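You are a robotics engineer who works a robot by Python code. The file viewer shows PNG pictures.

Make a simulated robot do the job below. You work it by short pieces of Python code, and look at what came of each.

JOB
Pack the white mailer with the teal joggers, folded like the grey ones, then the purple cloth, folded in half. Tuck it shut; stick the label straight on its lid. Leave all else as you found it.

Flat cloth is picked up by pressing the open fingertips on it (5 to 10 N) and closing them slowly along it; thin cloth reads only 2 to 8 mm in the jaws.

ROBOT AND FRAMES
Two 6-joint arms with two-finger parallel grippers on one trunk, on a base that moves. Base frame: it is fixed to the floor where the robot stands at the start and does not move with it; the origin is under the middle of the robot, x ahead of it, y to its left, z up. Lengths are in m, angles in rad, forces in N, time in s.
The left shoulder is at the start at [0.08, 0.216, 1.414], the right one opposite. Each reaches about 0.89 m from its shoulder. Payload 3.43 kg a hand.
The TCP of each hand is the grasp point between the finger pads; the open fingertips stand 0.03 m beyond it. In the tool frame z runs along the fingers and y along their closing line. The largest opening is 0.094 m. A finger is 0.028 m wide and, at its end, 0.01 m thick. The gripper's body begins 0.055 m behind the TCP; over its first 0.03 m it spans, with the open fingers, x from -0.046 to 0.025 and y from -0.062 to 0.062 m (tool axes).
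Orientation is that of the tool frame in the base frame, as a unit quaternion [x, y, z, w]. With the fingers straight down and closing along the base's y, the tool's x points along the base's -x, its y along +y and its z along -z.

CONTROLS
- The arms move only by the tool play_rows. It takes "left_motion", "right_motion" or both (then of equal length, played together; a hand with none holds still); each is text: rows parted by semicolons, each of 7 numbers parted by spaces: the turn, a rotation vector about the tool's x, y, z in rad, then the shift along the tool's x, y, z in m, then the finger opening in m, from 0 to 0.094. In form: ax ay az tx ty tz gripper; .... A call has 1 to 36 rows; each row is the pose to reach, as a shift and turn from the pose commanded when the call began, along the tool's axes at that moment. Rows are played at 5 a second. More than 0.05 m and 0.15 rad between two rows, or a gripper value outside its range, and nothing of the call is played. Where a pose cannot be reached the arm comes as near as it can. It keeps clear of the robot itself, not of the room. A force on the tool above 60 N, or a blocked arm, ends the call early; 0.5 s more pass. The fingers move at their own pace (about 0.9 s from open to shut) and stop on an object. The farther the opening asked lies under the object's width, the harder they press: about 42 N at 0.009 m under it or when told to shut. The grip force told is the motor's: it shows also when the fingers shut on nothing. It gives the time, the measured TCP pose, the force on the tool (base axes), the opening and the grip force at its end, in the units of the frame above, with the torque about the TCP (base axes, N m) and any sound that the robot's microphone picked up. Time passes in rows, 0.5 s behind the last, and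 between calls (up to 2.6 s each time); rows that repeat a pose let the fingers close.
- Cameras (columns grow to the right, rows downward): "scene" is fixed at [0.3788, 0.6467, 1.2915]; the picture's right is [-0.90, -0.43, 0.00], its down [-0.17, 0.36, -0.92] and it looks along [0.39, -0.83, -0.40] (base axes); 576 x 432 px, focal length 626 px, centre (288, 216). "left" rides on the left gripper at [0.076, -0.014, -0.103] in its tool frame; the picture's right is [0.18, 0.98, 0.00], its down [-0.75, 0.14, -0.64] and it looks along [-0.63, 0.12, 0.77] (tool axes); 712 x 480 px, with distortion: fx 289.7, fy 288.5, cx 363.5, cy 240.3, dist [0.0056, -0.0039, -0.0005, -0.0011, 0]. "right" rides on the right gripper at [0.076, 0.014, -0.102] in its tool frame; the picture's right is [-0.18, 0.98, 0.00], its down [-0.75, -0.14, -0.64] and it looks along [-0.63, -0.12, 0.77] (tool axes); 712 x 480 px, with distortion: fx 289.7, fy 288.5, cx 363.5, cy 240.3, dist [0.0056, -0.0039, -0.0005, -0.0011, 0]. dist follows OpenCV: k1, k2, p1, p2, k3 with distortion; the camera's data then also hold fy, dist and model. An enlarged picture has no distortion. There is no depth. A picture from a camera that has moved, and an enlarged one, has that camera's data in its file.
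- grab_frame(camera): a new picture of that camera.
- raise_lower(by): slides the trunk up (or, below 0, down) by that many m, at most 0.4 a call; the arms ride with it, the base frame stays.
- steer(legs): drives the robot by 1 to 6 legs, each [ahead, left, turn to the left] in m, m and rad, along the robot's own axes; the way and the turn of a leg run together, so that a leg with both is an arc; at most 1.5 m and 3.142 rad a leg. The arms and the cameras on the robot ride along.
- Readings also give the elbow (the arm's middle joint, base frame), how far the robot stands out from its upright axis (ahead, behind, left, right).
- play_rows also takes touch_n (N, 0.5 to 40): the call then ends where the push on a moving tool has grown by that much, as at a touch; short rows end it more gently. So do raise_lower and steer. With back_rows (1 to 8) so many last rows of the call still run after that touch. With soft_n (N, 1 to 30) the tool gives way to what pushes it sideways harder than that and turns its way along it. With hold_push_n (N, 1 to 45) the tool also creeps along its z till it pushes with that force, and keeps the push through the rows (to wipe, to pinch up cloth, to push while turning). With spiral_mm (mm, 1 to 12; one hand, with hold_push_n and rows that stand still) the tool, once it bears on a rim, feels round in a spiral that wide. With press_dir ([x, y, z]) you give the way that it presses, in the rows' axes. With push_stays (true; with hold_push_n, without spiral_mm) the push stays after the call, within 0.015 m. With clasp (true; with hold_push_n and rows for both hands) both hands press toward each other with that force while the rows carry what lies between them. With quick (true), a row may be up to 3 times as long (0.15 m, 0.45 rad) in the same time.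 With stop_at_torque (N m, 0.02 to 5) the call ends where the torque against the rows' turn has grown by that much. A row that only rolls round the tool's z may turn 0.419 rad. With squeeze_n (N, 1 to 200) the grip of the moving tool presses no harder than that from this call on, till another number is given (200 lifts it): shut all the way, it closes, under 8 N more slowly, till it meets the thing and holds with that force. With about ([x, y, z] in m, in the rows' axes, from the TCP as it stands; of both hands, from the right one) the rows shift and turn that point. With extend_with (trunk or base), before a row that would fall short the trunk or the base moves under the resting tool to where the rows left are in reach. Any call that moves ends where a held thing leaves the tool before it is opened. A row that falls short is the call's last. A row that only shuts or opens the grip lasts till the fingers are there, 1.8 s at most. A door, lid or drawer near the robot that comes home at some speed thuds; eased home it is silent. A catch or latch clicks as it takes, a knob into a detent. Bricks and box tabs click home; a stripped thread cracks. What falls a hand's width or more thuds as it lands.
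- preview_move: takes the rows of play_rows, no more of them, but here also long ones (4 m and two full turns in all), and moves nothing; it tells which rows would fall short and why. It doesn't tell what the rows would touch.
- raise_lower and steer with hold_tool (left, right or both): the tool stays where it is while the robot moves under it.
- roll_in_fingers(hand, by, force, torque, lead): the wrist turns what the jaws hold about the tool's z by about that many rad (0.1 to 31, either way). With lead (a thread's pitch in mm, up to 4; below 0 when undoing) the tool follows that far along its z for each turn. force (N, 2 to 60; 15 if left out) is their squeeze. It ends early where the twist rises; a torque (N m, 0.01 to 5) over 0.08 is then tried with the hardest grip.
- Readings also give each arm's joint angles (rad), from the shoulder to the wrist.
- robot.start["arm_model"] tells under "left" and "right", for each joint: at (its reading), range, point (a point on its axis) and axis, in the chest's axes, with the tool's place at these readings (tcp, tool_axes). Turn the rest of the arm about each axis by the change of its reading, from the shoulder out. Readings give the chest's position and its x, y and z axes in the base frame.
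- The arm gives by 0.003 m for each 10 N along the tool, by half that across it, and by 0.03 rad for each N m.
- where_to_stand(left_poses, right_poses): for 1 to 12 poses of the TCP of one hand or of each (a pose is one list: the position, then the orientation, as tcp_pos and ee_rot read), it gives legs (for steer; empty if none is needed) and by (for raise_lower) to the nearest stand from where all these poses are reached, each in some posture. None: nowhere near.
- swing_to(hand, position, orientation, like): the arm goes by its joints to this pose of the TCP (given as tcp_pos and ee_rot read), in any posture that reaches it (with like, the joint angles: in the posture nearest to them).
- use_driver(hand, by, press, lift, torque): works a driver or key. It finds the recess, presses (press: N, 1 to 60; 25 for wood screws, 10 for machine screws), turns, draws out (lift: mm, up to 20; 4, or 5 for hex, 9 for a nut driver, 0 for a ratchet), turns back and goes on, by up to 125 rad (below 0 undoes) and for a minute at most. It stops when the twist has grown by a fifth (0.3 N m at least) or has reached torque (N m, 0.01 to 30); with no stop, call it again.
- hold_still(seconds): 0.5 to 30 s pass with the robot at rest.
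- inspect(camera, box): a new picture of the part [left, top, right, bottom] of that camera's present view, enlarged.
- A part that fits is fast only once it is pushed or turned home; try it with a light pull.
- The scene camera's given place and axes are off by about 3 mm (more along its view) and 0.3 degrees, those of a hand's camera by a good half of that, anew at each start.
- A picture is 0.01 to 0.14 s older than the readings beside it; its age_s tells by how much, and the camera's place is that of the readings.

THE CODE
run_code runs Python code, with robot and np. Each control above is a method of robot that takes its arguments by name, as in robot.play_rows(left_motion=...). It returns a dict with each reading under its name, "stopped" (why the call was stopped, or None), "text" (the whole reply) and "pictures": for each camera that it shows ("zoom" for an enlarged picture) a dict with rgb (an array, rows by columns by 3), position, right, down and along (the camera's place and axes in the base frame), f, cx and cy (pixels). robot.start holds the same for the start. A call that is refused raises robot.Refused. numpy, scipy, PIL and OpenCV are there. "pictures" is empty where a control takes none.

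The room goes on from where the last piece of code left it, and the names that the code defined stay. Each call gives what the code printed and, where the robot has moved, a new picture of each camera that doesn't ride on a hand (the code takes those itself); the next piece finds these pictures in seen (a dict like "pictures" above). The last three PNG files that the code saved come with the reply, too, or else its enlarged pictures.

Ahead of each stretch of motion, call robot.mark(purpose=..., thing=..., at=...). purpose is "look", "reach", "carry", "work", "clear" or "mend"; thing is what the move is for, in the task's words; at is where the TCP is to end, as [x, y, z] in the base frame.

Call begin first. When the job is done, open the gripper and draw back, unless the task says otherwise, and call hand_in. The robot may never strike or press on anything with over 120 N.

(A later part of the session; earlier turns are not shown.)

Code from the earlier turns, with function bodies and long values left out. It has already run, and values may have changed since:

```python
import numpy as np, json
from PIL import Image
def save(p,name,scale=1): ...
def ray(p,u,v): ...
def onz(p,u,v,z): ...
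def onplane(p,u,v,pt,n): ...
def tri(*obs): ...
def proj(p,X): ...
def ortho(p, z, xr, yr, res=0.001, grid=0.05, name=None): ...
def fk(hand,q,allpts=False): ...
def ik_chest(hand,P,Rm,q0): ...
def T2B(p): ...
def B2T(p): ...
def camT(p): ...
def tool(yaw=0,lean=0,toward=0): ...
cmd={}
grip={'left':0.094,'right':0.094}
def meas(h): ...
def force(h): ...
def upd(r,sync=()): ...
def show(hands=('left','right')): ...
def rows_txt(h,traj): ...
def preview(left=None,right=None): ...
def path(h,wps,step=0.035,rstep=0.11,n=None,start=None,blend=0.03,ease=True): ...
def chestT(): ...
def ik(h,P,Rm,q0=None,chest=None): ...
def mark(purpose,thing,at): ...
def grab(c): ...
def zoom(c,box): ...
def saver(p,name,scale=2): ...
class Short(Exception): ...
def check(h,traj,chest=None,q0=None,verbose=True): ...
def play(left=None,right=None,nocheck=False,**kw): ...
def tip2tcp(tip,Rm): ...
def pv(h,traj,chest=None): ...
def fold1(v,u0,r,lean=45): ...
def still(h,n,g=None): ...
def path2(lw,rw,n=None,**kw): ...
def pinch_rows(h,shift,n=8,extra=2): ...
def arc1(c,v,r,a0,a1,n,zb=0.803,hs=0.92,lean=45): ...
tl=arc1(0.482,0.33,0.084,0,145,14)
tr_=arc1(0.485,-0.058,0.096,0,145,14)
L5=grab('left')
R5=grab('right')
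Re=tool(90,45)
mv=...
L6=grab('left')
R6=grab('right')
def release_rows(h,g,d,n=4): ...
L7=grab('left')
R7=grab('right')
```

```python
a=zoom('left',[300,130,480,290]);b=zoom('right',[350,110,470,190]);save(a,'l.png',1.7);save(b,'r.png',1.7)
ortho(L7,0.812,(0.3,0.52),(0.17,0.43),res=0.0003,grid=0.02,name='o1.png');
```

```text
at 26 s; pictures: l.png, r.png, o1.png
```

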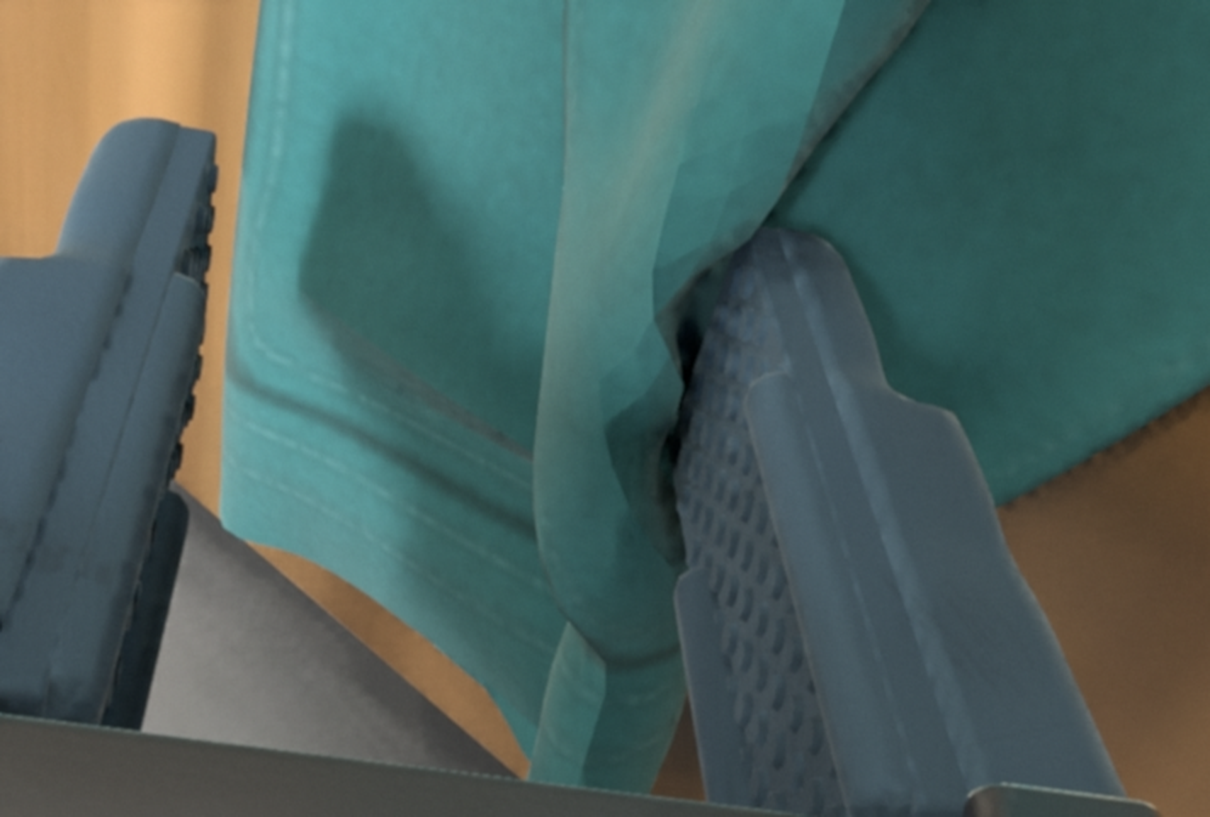

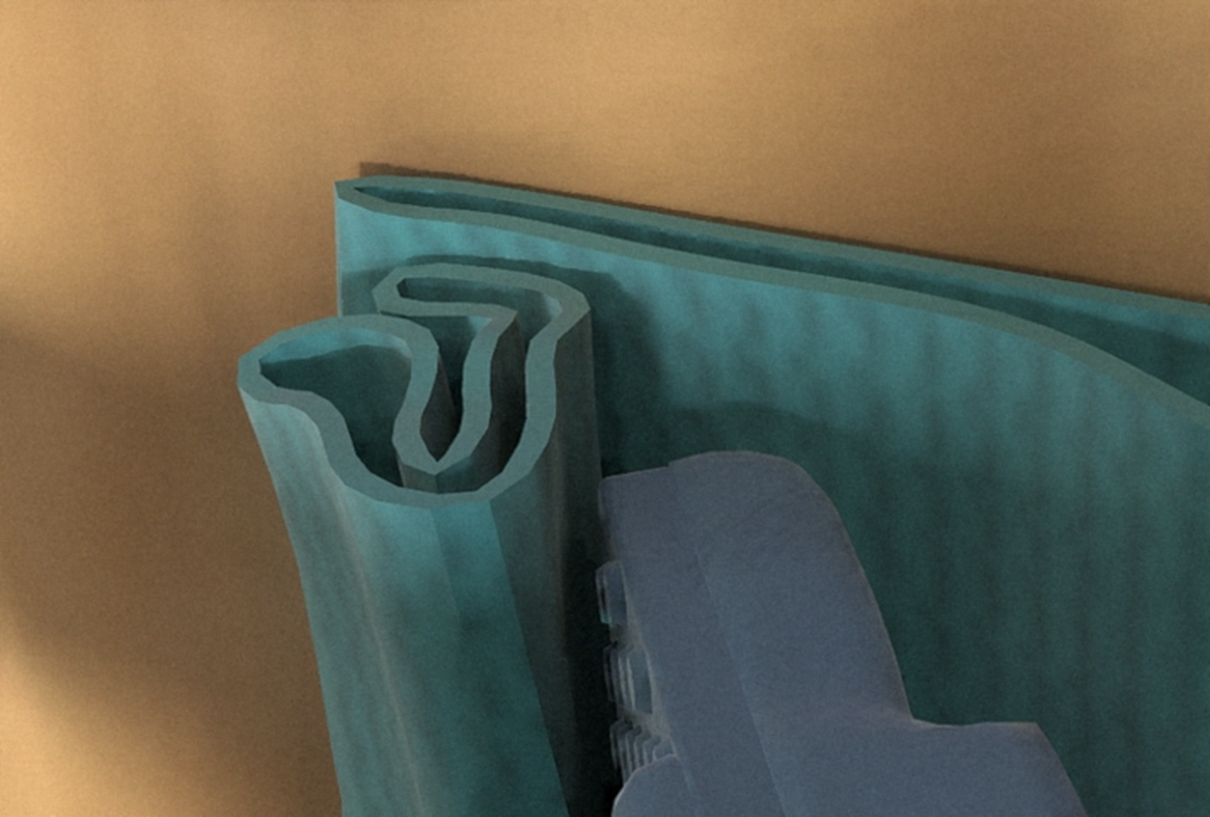

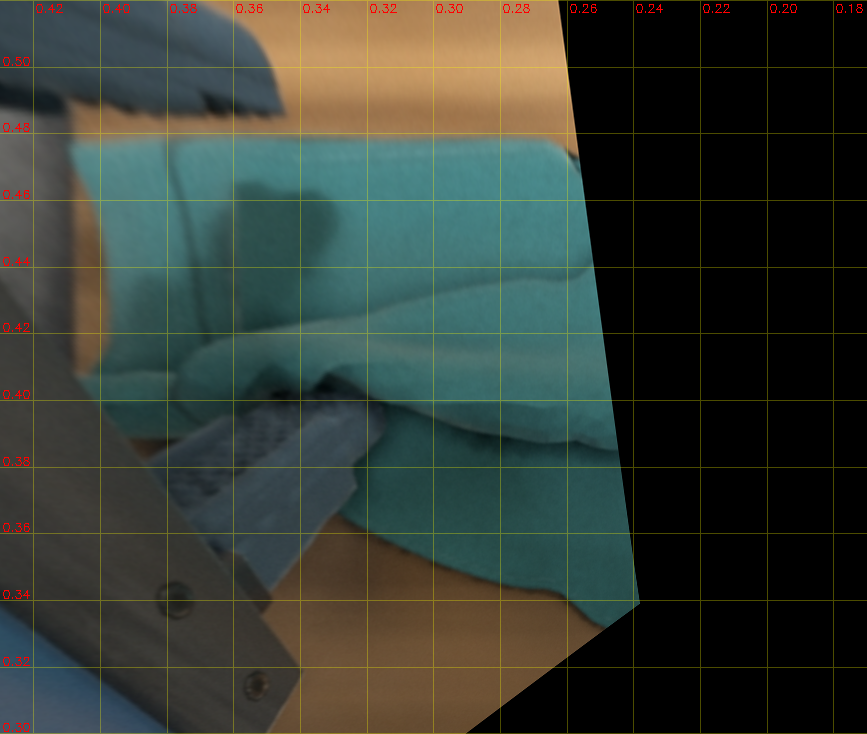

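```python
mark('mend','teal joggers',(0.44,0.25,0.92))
Pl,Pr=cmd['left'][0],cmd['right'][0]
mv=path2([(Pl+[-0.022,0,0.010],Re,0.05),(Pl+[-0.02,0,0.05],tool(90,35),0.05),((0.44,0.25,0.93),tool(90),0.03)],
         [(Pr+[-0.022,0,0.010],Re,0.05),(Pr+[-0.02,0,0.05],tool(90,35),0.05),((0.43,0.02,0.93),tool(90),0.03)],blend=0.012,step=0.025)
print(pv('left',mv['left']),pv('right',mv['right']))
play(**mv)
L8=grab('left');R8=grab('right');save(L8,'l.png',2);save(R8,'r.png',2)
a=ortho(L8,0.81,(0.28,0.52),(-0.12,0.44),res=0.0004,grid=0.02);b=ortho(R8,0.81,(0.28,0.52),(-0.12,0.44),res=0.0004,grid=0.02)
Image.fromarray(np.vstack([a,b])).save('o1.png')
```

```text
left hand would fall short: row 9, 10 (row 9: joint 5 at its end (1 is at the shoulder); short by 0.009 m and 0.052 rad; the last pose is in reach with the trunk moved by 0.05 m; with extend_with the robot looks for a place from which the rows are in reach) right hand would fall short: row 10 (row 10: joint 5 at its end (1 is at the shoulder); short by 0.007 m and 0.052 rad; the last pose is in reach with the trunk moved by 0.05 m; with extend_with the robot looks for a place from which the rows are in reach)
left n 10 err 0.0150 margins [1.54 0.79 0.37 2.59 0.   1.42] maxdq 0.22 elbow [-0.07  0.23  0.99] [0.13 0.26 1.01]
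Traceback (most recent call last):
  File "code22", line 7, in <module>
    play(**mv)
    ~~~~^^^^^^
  File "code10", line 16, in play
    if w>0.002: check(h,t);raise Short('not played: '+h)
                           ^^^^^^^^^^^^^^^^^^^^^^^^^^^^^
Short: not played: left
at 26 s; pictures: scene
```

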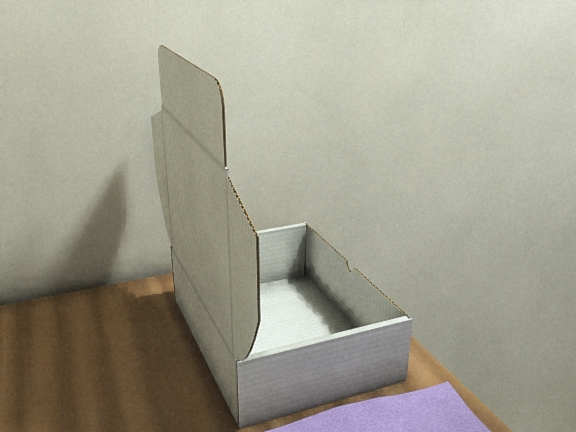

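```python
mv=path2([(Pl+[-0.022,0,0.010],Re,0.05),(Pl+[-0.02,0,0.05],tool(90,35),0.05),((0.44,0.25,0.925),tool(90,8),0.03)],
         [(Pr+[-0.022,0,0.010],Re,0.05),(Pr+[-0.02,0,0.05],tool(90,35),0.05),((0.43,0.02,0.925),tool(90,8),0.03)],blend=0.012,step=0.025)
print(pv('left',mv['left']),pv('right',mv['right']))
play(**mv)
L8=grab('left');R8=grab('right');save(L8,'l.png',2);save(R8,'r.png',2)
a=ortho(L8,0.81,(0.28,0.52),(-0.12,0.44),res=0.0004,grid=0.02);b=ortho(R8,0.81,(0.28,0.52),(-0.12,0.44),res=0.0004,grid=0.02)
Image.fromarray(np.vstack([a,b])).save('o1.png')
```

```text
every row is in reach every row is in reach
>> ["left joints allow a turn about the tool's z of: [4.538, -1.396]", "right joints allow a turn about the tool's z of: [4.014, -1.745]"]
left P [0.4398 0.2498 0.9255] dcmd [-0.0002 -0.0002  0.0005] dR 0.007 z [ 0.14 -0.   -0.99] y [-0.99  0.01 -0.14] F [-0.9 -1.6  0.3] gap 0.031 0.0 q [-0.02  0.17  1.92  0.   -1.96  1.58]
right P [0.4289 0.0199 0.9247] dcmd [-0.0011 -0.0001 -0.0003] dR 0.008 z [ 0.14 -0.01 -0.99] y [-0.99 -0.   -0.14] F [ 1.9  0.1 -0.5] gap 0.0315 0.1 q [-0.48  0.26  1.8  -0.07 -1.94 -1.13]
t 27.9 stopped None chest [-0.0591  0.0401  1.3533] hdg 0.3 {}
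at 28 s; pictures: scene, l.png, r.png, o1.png
```

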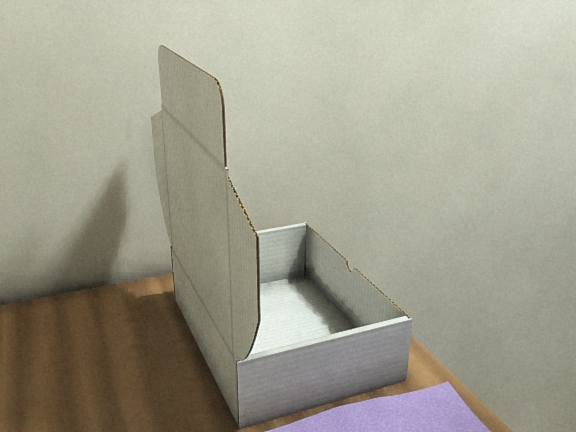

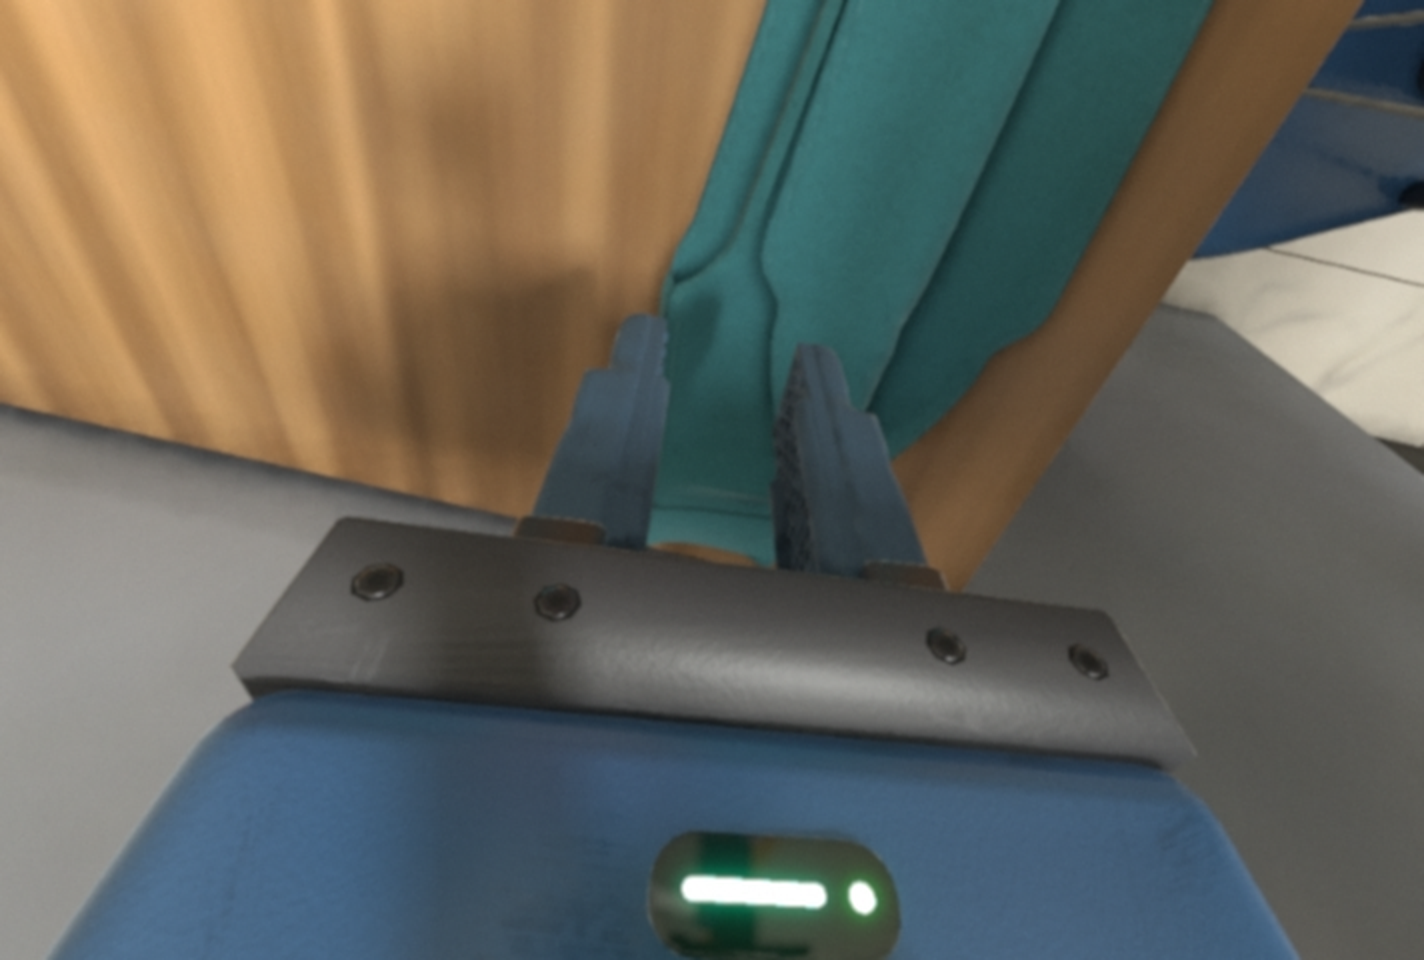

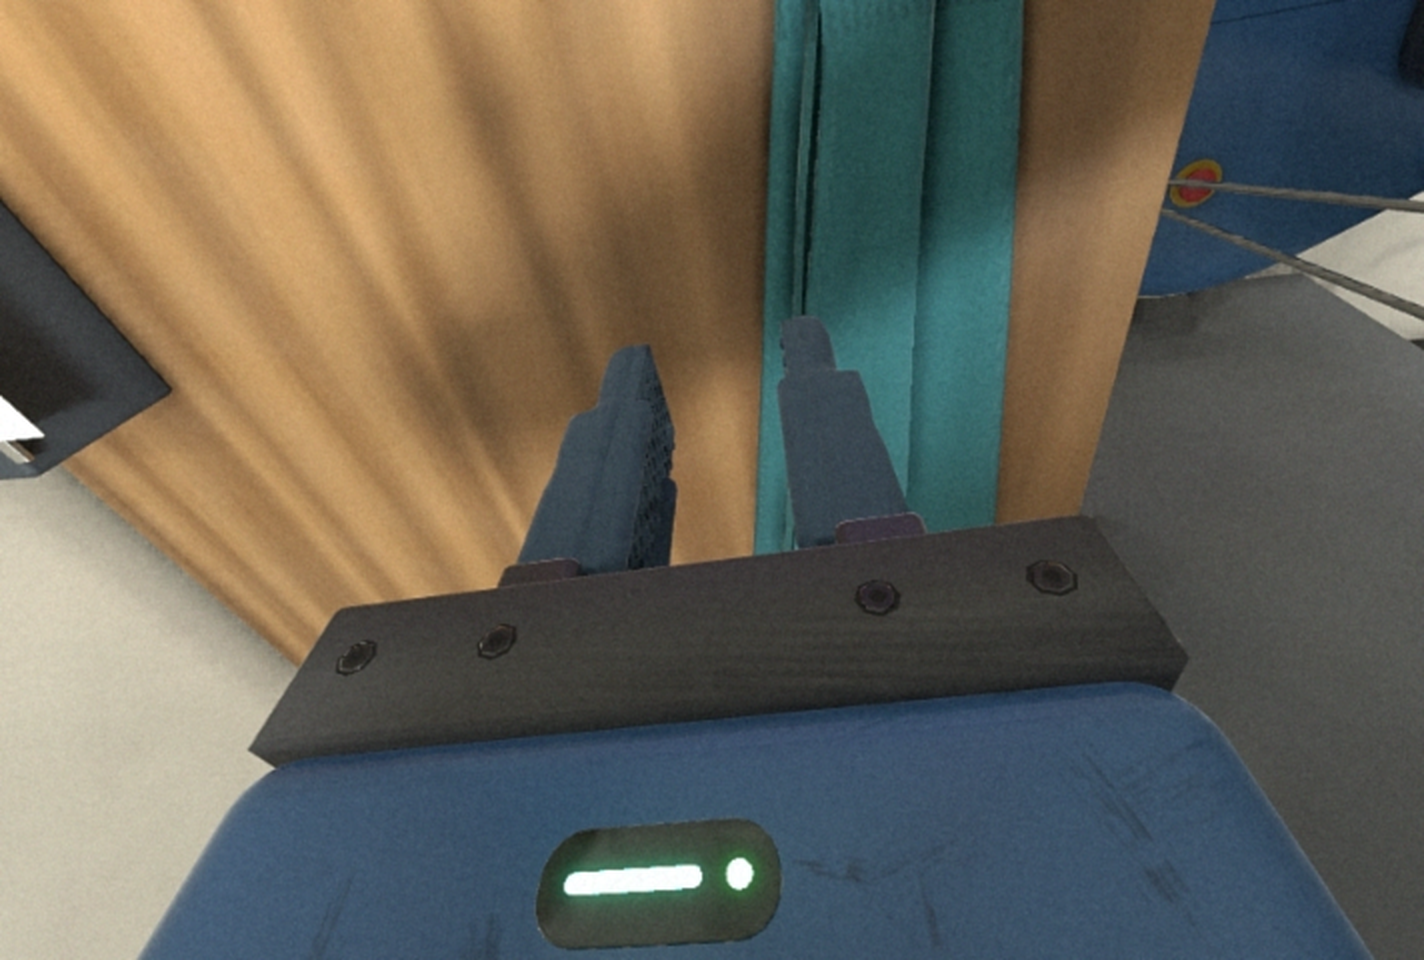

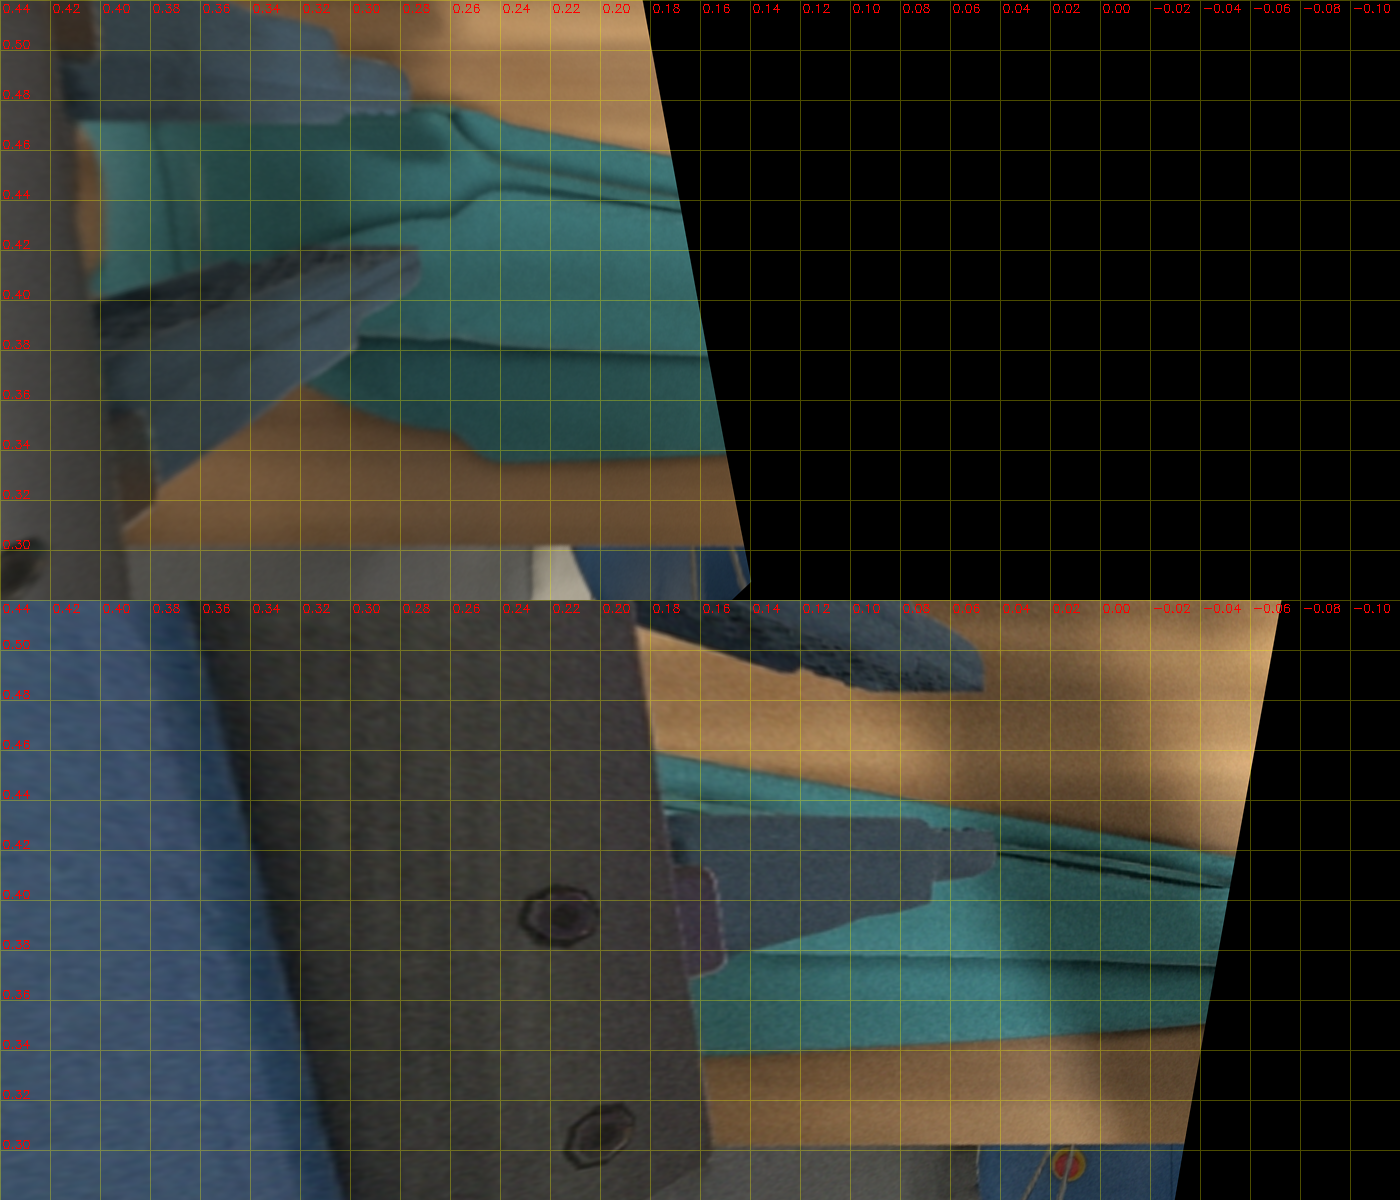

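```python
print('wall end',onz(L8,605,157,0),onz(L8,582,152,0))
Rs=tool(90,2.5,180)
mark('mend','teal joggers',(0.41,0.272,0.835))
play(left=path('left',[((0.453,0.272,0.87),Rs,0.004),((0.453,0.272,0.840),Rs,0.004)],step=0.025,blend=0.01),quiet=True)
play(left=still('left',5),hold_push_n=5)
def spread_rows(h,d,g1=0.094,n=12):
    P,Rm=cmd[h];g0=grip[h];d=np.array(d,float)
    return [(P+d*(g1-g0)/2*np.clip((k-0.8)/n,0,1),Rm,g0+(g1-g0)*min(1,k/n)) for k in range(1,n+2)]
L9=grab('left');save(L9,'l0.png',1.5)
play(left=spread_rows('left',Rs[:,1]))
L10=grab('left');save(L10,'l.png',2);R10=grab('right');save(R10,'r.png',1.5)
```

```text
wall end [-0.2938  0.4251  0.    ] [-0.2151  0.4264  0.    ]
>> ['left_mean force: [0.17, -0.27, 1.93]', 'right_mean force: [1.17, 1.46, -0.68]', "left joints allow a turn about the tool's z of: [4.538, -1.396]"]
left P [0.4529 0.272  0.8343] dcmd [0. 0. 0.] dR 0.000 z [-0.04  0.   -1.  ] y [-1.    0.01  0.04] F [-1.3  0.4  6.2] gap 0.004 0.0 q [ 0.03  0.24  1.53 -0.   -1.82  1.53]
t 30.7 stopped None chest [-0.0594  0.0398  1.3534] hdg 0.3 {}
>> ["left joints allow a turn about the tool's z of: [4.538, -1.396]"]
left P [0.4081 0.272  0.8361] dcmd [ 0.0001  0.     -0.0002] dR 0.004 z [-0.04  0.   -1.  ] y [-1.    0.    0.04] F [ 0.1 -0.3  2.8] gap 0.0938 0.7 q [ 0.04  0.12  1.7  -0.   -1.86  1.53]
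t 35.1 stopped None chest [-0.0591  0.0399  1.3533] hdg 0.3 {}
at 36 s; pictures: scene, l0.png, l.png, r.png
```

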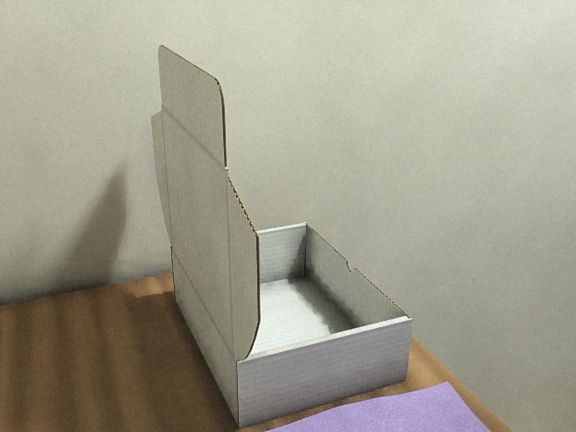

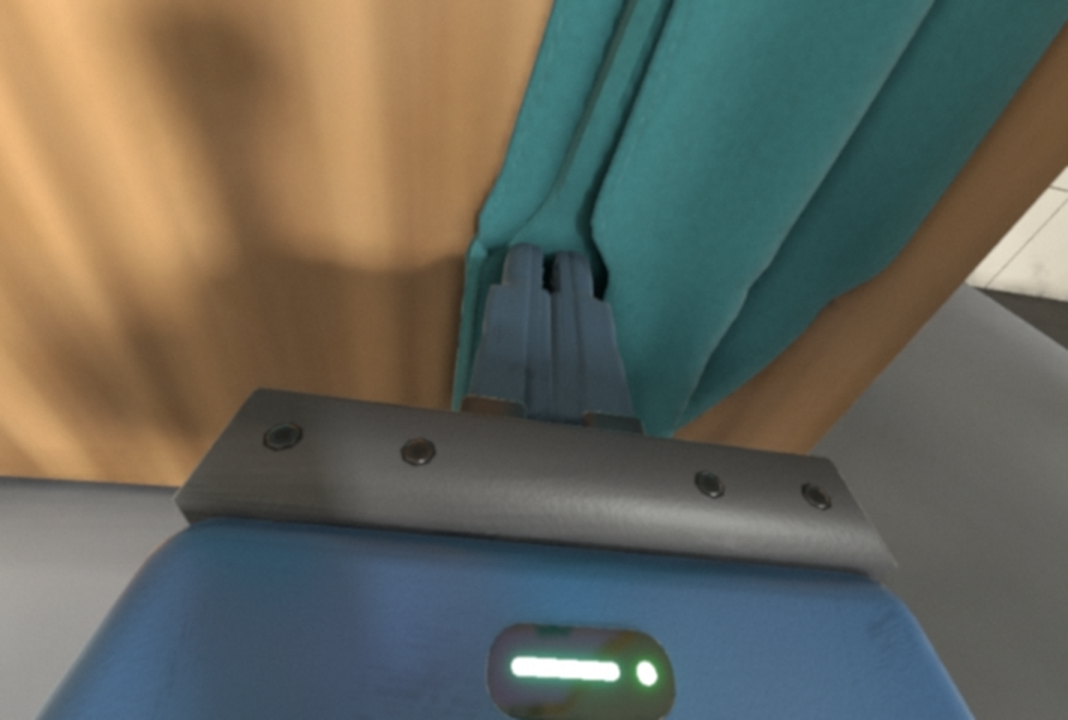

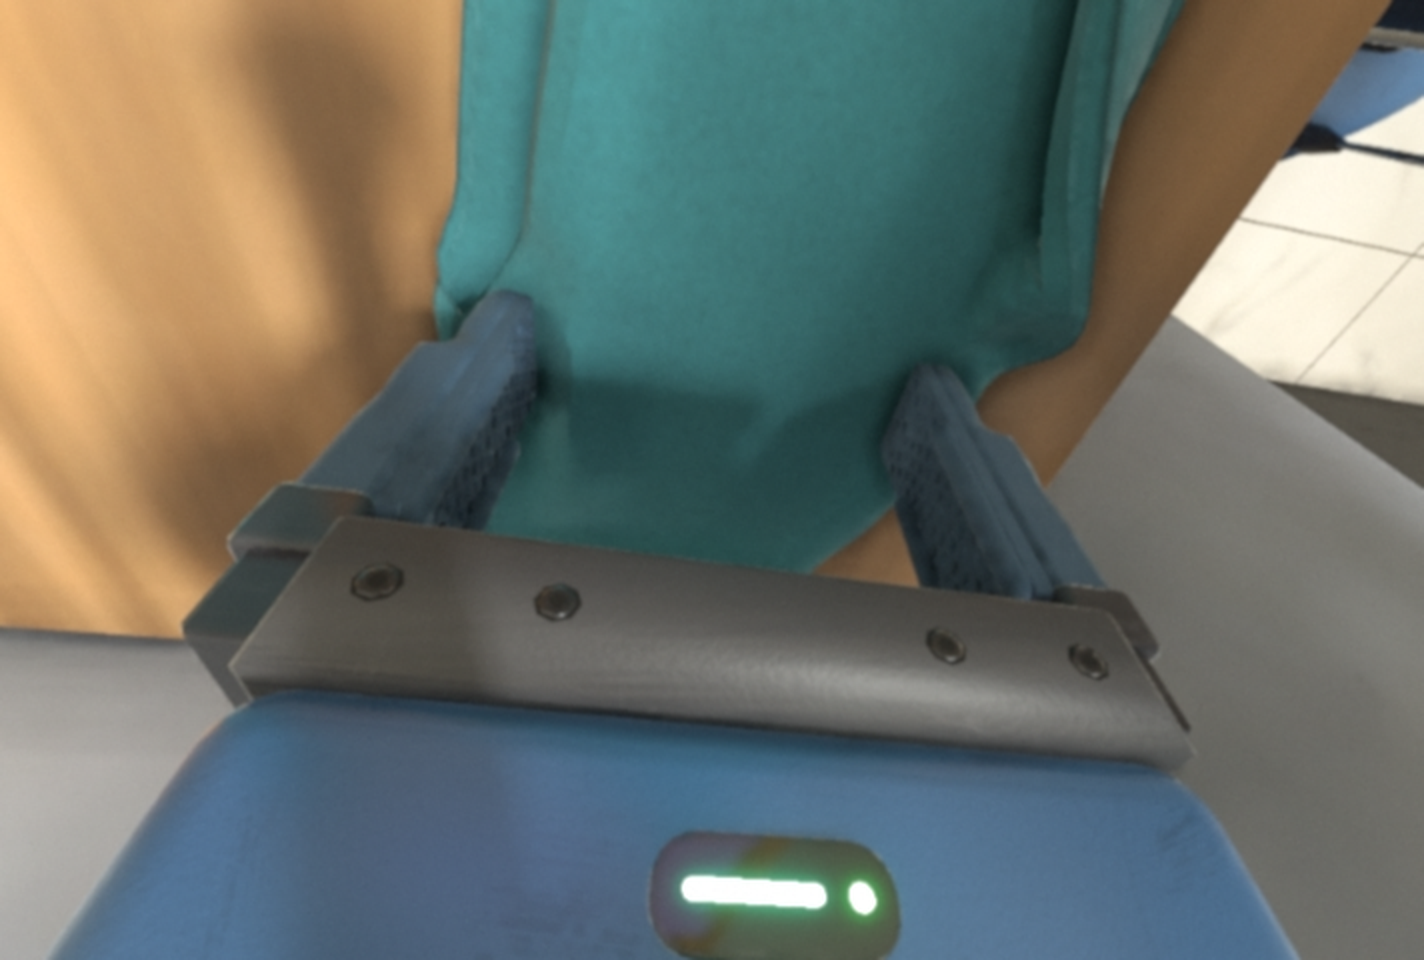

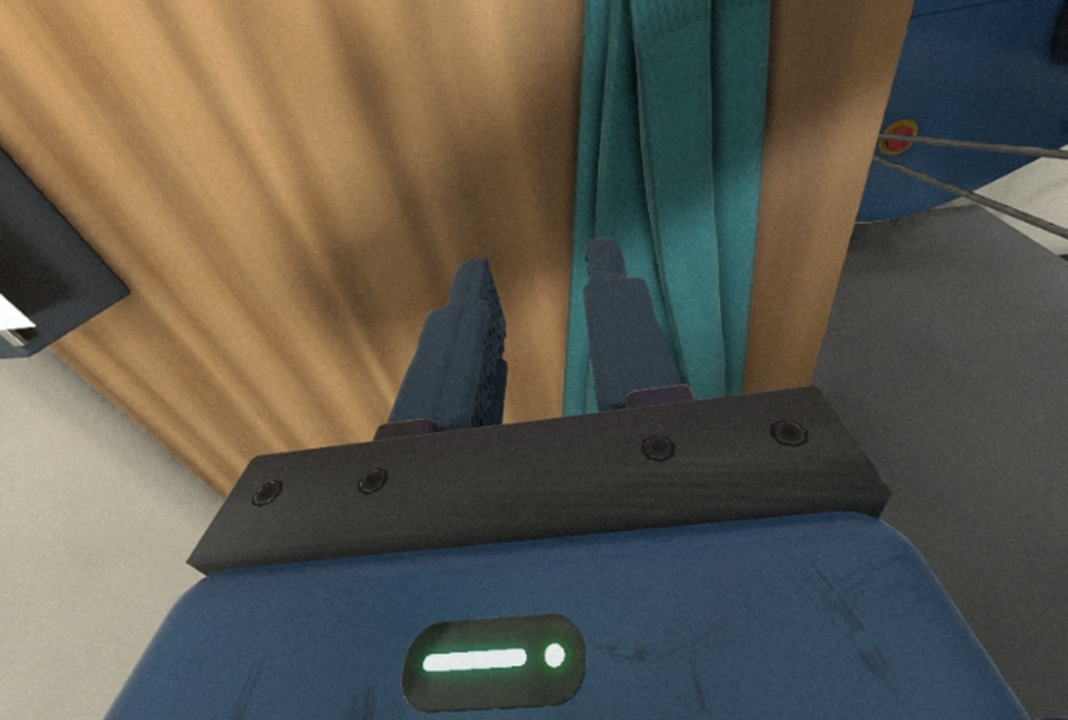

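```python
a=ortho(L10,0.807,(0.28,0.52),(-0.12,0.44),res=0.0004,grid=0.02);b=ortho(R10,0.808,(0.28,0.52),(-0.12,0.44),res=0.0004,grid=0.02)
Image.fromarray(np.vstack([a,b])).save('o1.png')
z=zoom('right',[330,0,570,280]);save(z,'r.png',2)
```

```text
at 36 s; pictures: o1.png, r.png
```

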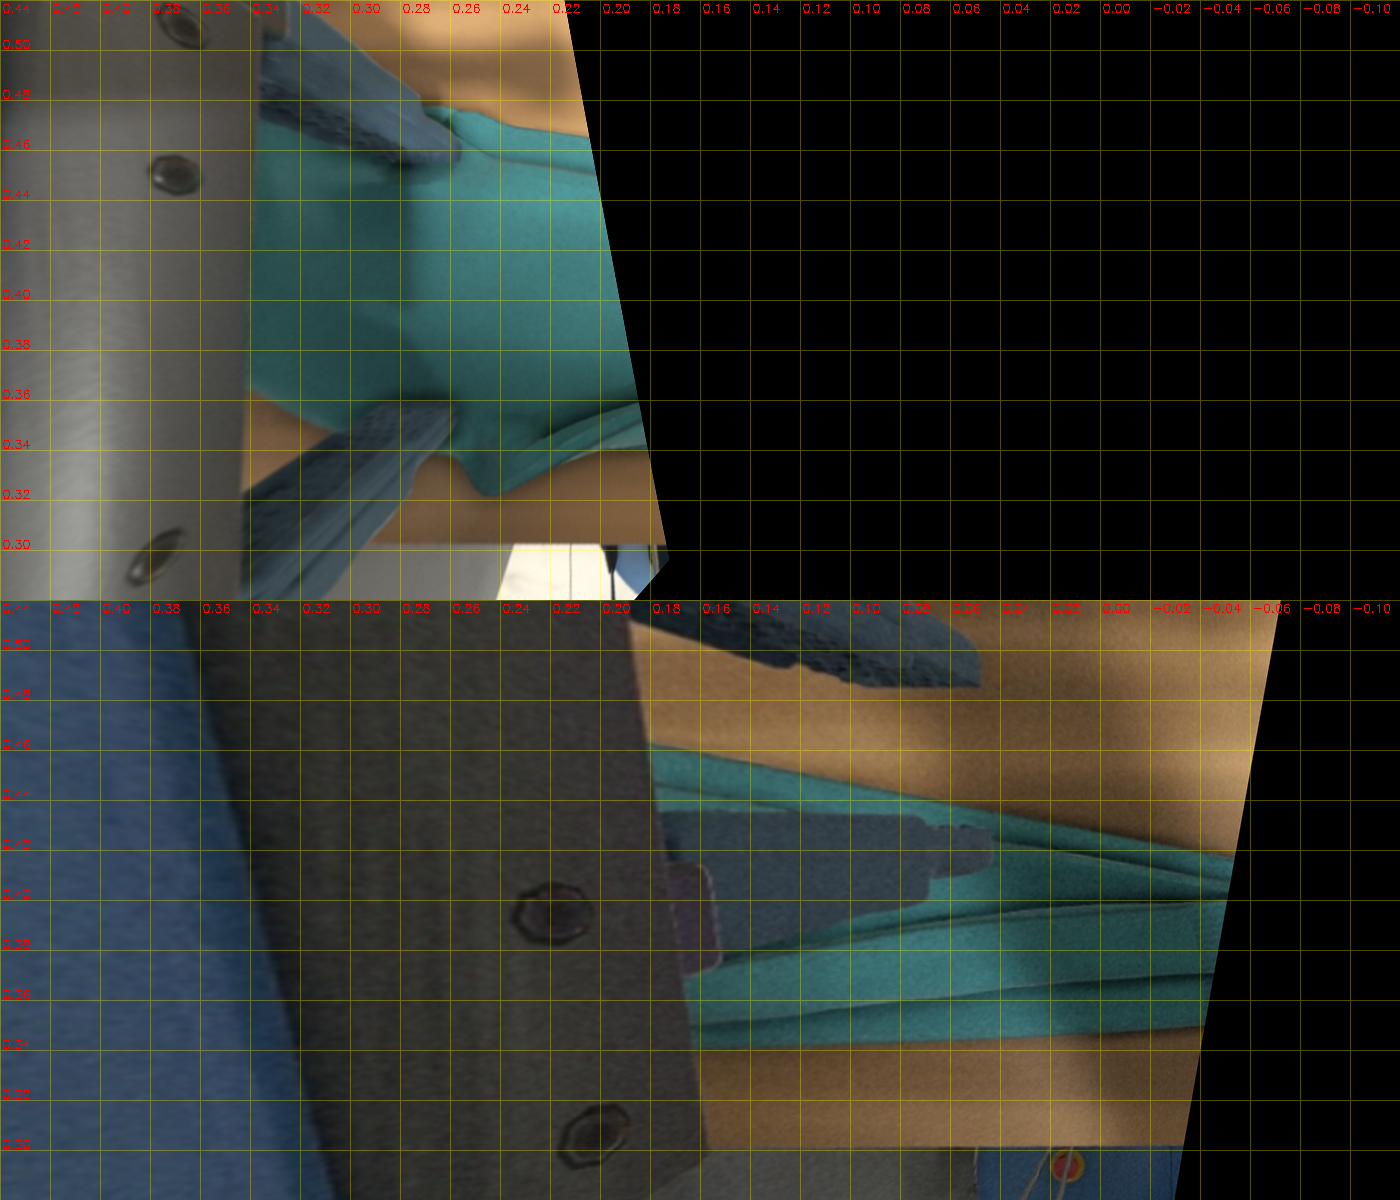

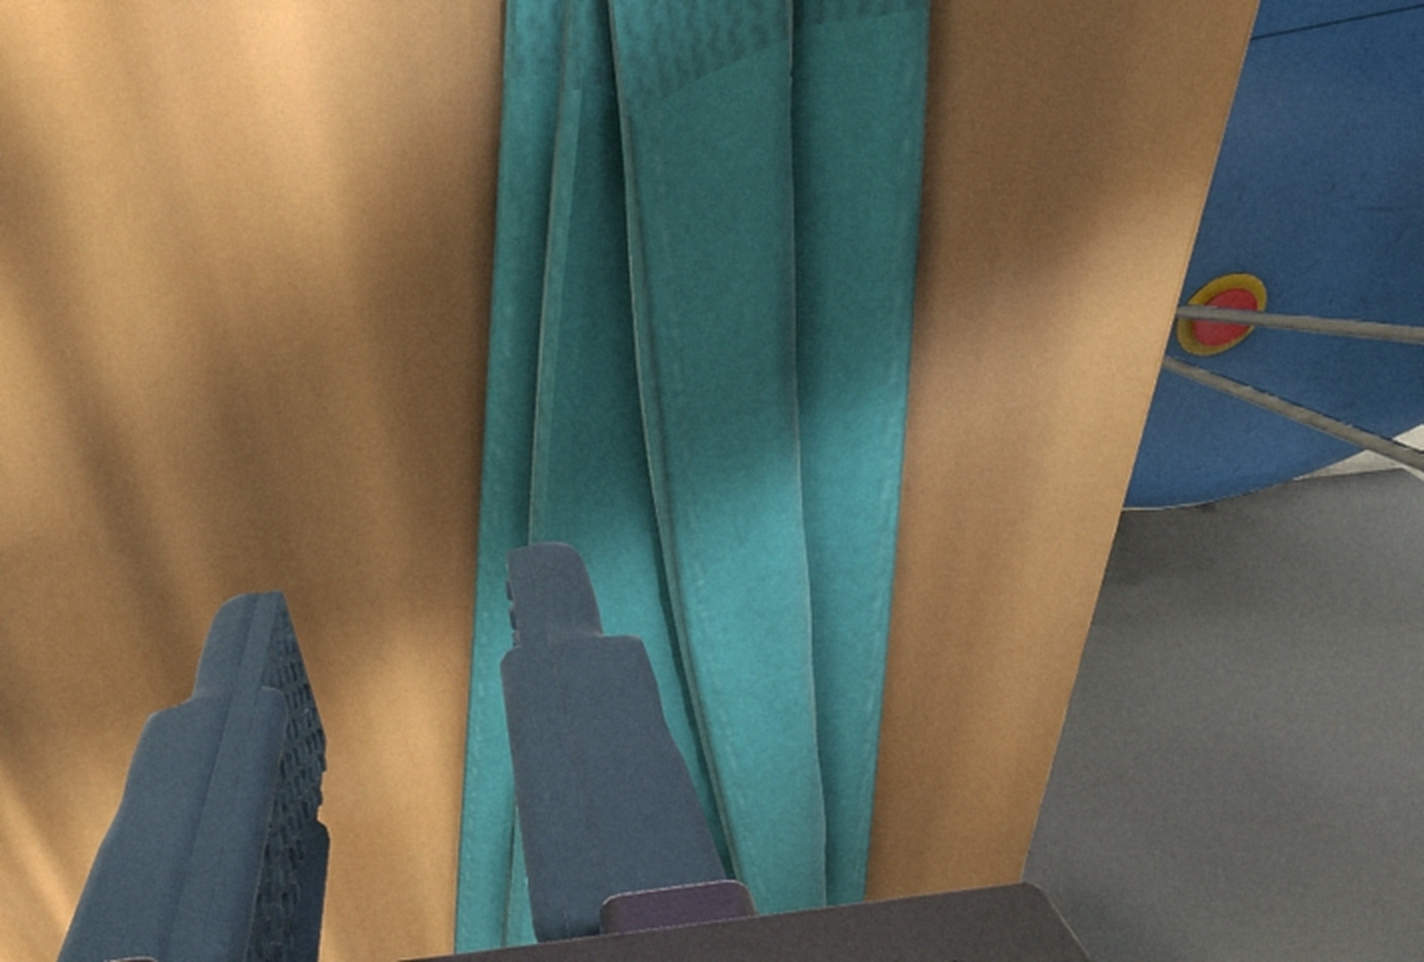

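```python
mark('mend','teal joggers',(0.37,0.045,0.835))
play(right=path('right',[((0.4125,0.045,0.87),Rs,0.004),((0.4125,0.045,0.840),Rs,0.004)],step=0.025,blend=0.01),quiet=True)
play(right=still('right',5),hold_push_n=5)
play(right=spread_rows('right',Rs[:,1],g1=0.086,n=10))
L10=grab('left');save(L10,'l.png',1.5);R10=grab('right');save(R10,'r.png',1.5)
a=ortho(L10,0.807,(0.28,0.52),(-0.12,0.44),res=0.0004,grid=0.02);b=ortho(R10,0.808,(0.28,0.52),(-0.12,0.44),res=0.0004,grid=0.02)
Image.fromarray(np.vstack([a,b])).save('o1.png')
```

```text
>> ['left_mean force: [0.74, -0.41, 3.48]', 'right_mean force: [1.28, -0.46, 2.0]', "right joints allow a turn about the tool's z of: [4.014, -1.92]"]
right P [0.412  0.0446 0.8358] dcmd [0. 0. 0.] dR 0.000 z [-0.04 -0.   -1.  ] y [-1.   -0.    0.04] F [ 0.6 -1.1  2.6] gap 0.003 0.0 q [-0.5   0.28  1.48  0.02 -1.8  -1.06]
t 39.0 stopped None chest [-0.059   0.0398  1.3533] hdg 0.3 {}
>> ["right joints allow a turn about the tool's z of: [4.014, -1.92]"]
right P [0.371  0.0444 0.8373] dcmd [-0.     -0.0002 -0.0003] dR 0.004 z [-0.04 -0.   -1.  ] y [-1.   -0.    0.04] F [ 1.4 -0.9 -0.1] gap 0.0858 0.2 q [-0.55  0.18  1.63  0.02 -1.84 -1.02]
t 41.7 stopped None chest [-0.0591  0.0398  1.3533] hdg 0.3 {}
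at 42 s; pictures: scene, l.png, r.png, o1.png
```

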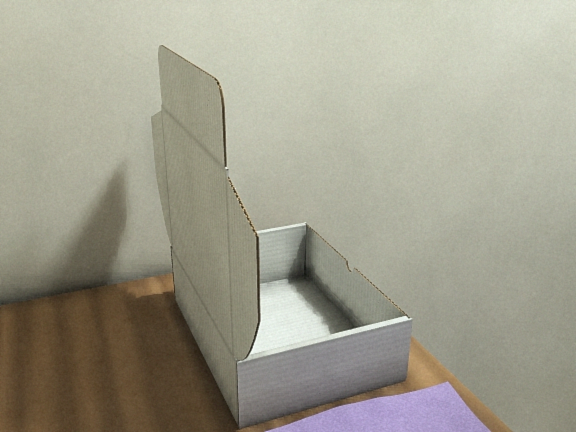

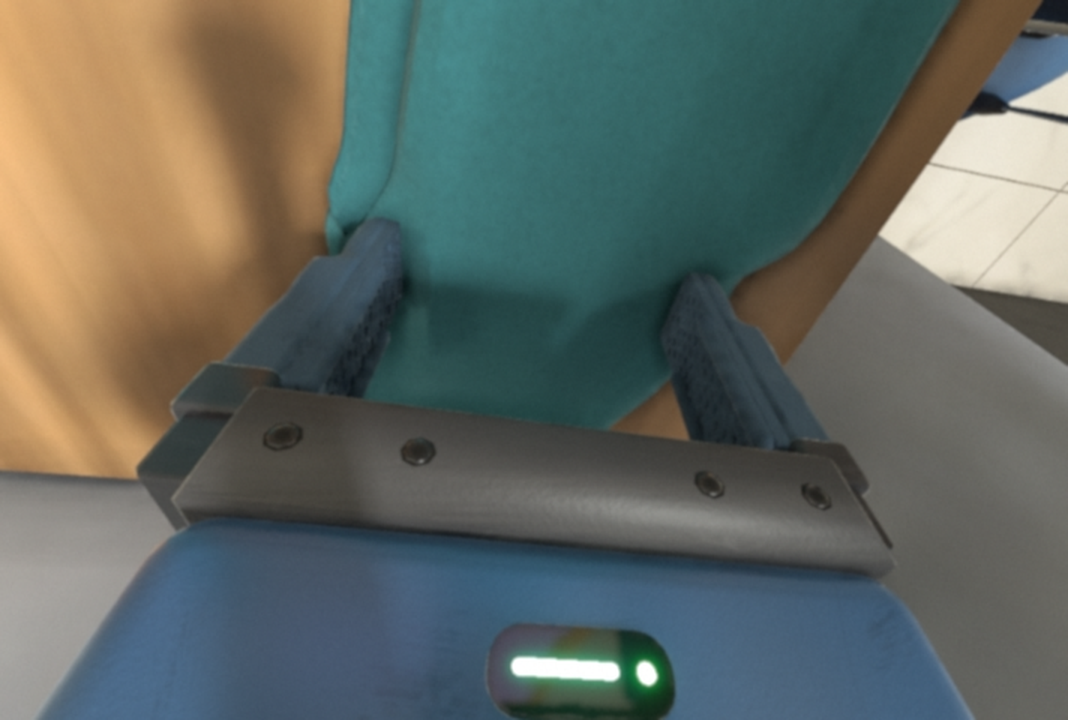

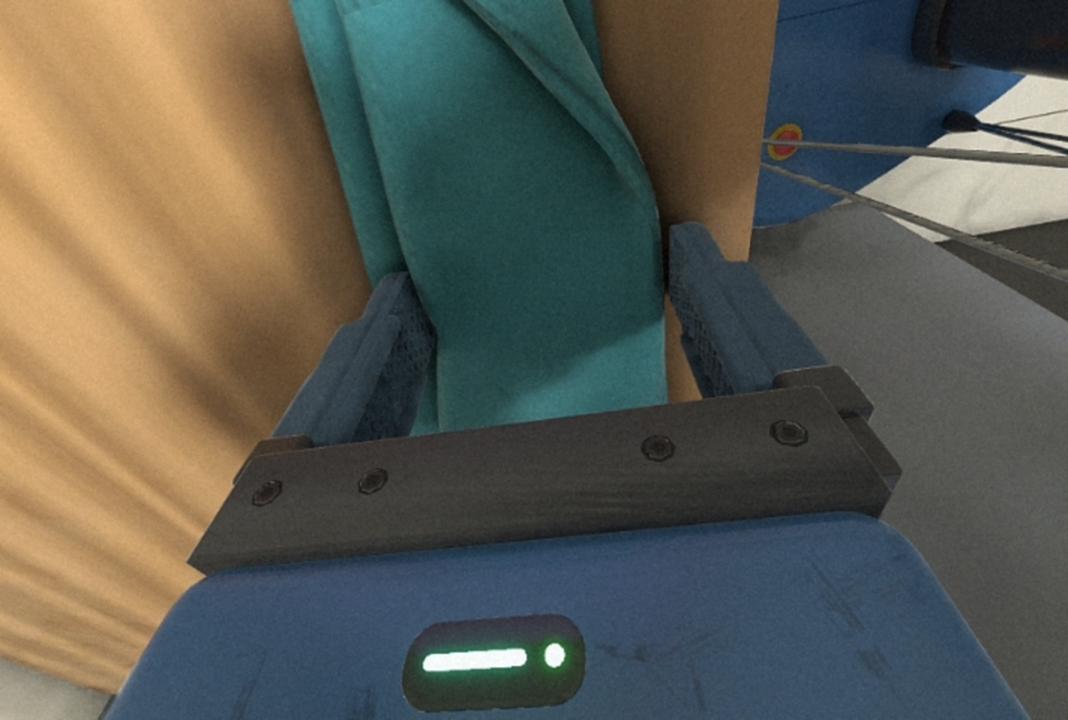

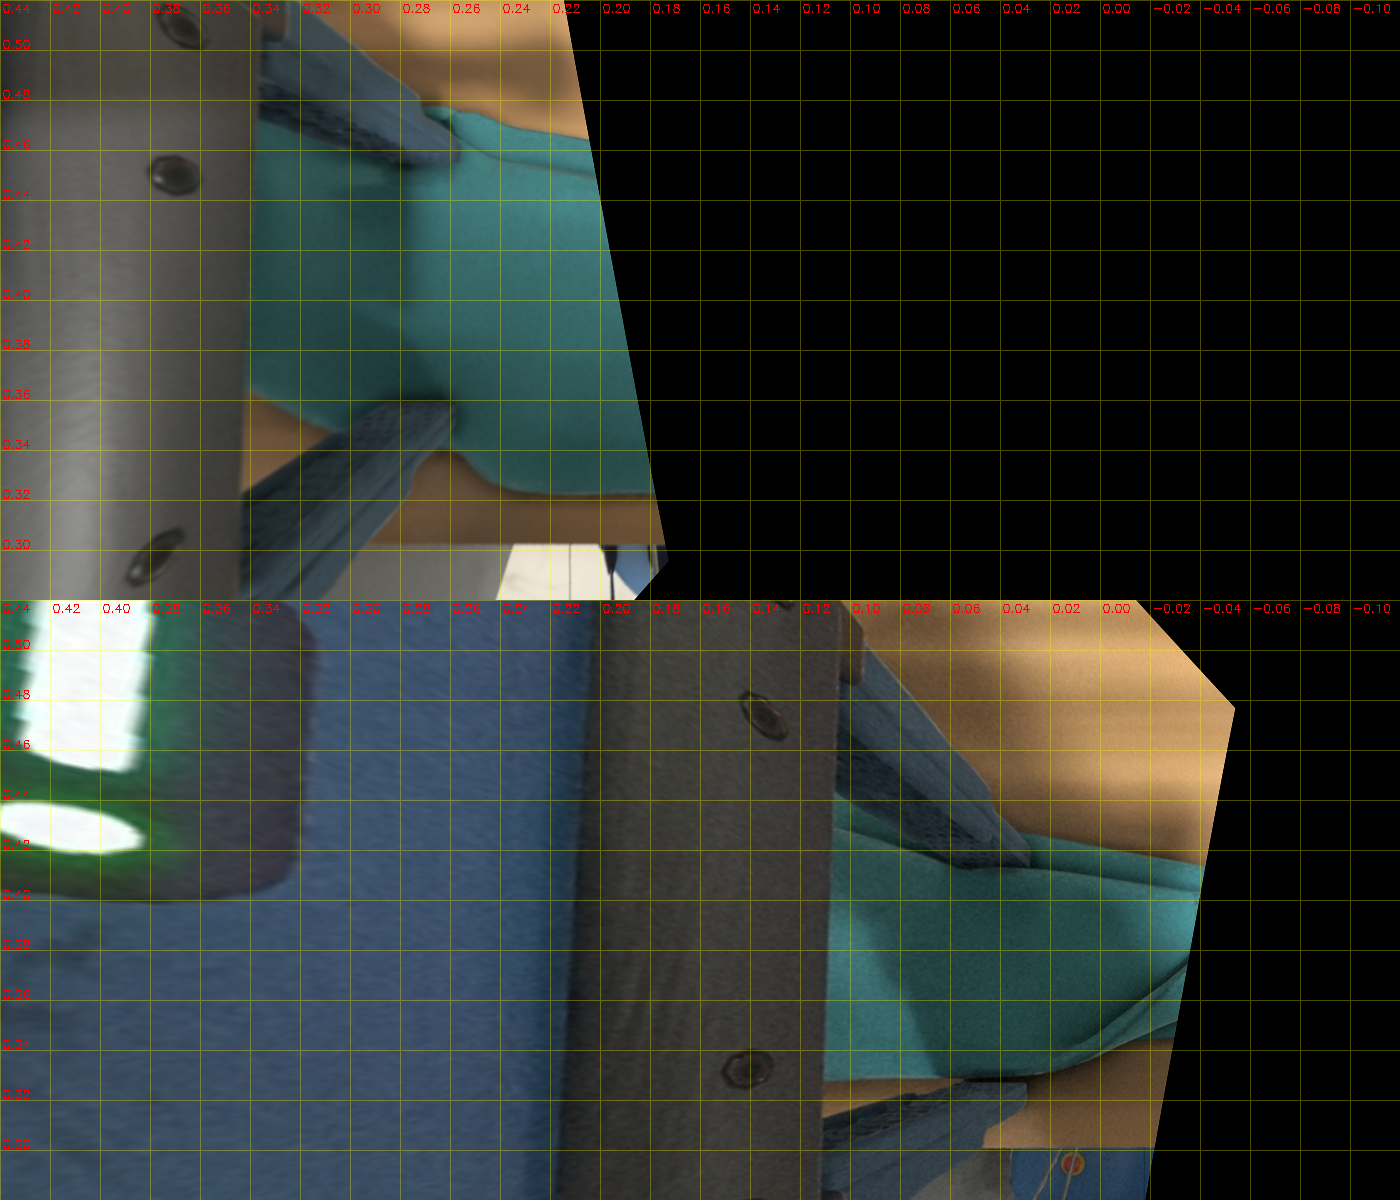

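```python
mark('mend','teal joggers',(0.39,-0.055,0.835))
P=meas('right')[0];cmd['right']=meas('right')
play(right=path('right',[(P+[0,0,0.035],Rs,0.086),((0.385,-0.02,0.885),Rs,0.03),((0.392,-0.055,0.872),Rs,0.004)],step=0.022,blend=0.012))
R11=grab('right');z=zoom('right',[290,60,530,280]);save(z,'r.png',2)
ortho(R11,0.808,(0.3,0.46),(-0.12,0.08),res=0.0002,grid=0.02,name='o1.png');
```

```text
>> ["right joints allow a turn about the tool's z of: [4.189, -1.745]"]
right P [ 0.392  -0.0549  0.8723] dcmd [0.     0.0001 0.0003] dR 0.008 z [-0.05 -0.   -1.  ] y [-1.    0.    0.05] F [ 0.7 -1.1 -0.7] gap 0.0035 0.1 q [-0.3   0.14  1.78  0.02 -1.98 -1.25]
t 44.3 stopped None chest [-0.0591  0.0398  1.3533] hdg 0.3 {}
at 44 s; pictures: scene, r.png, o1.png
```

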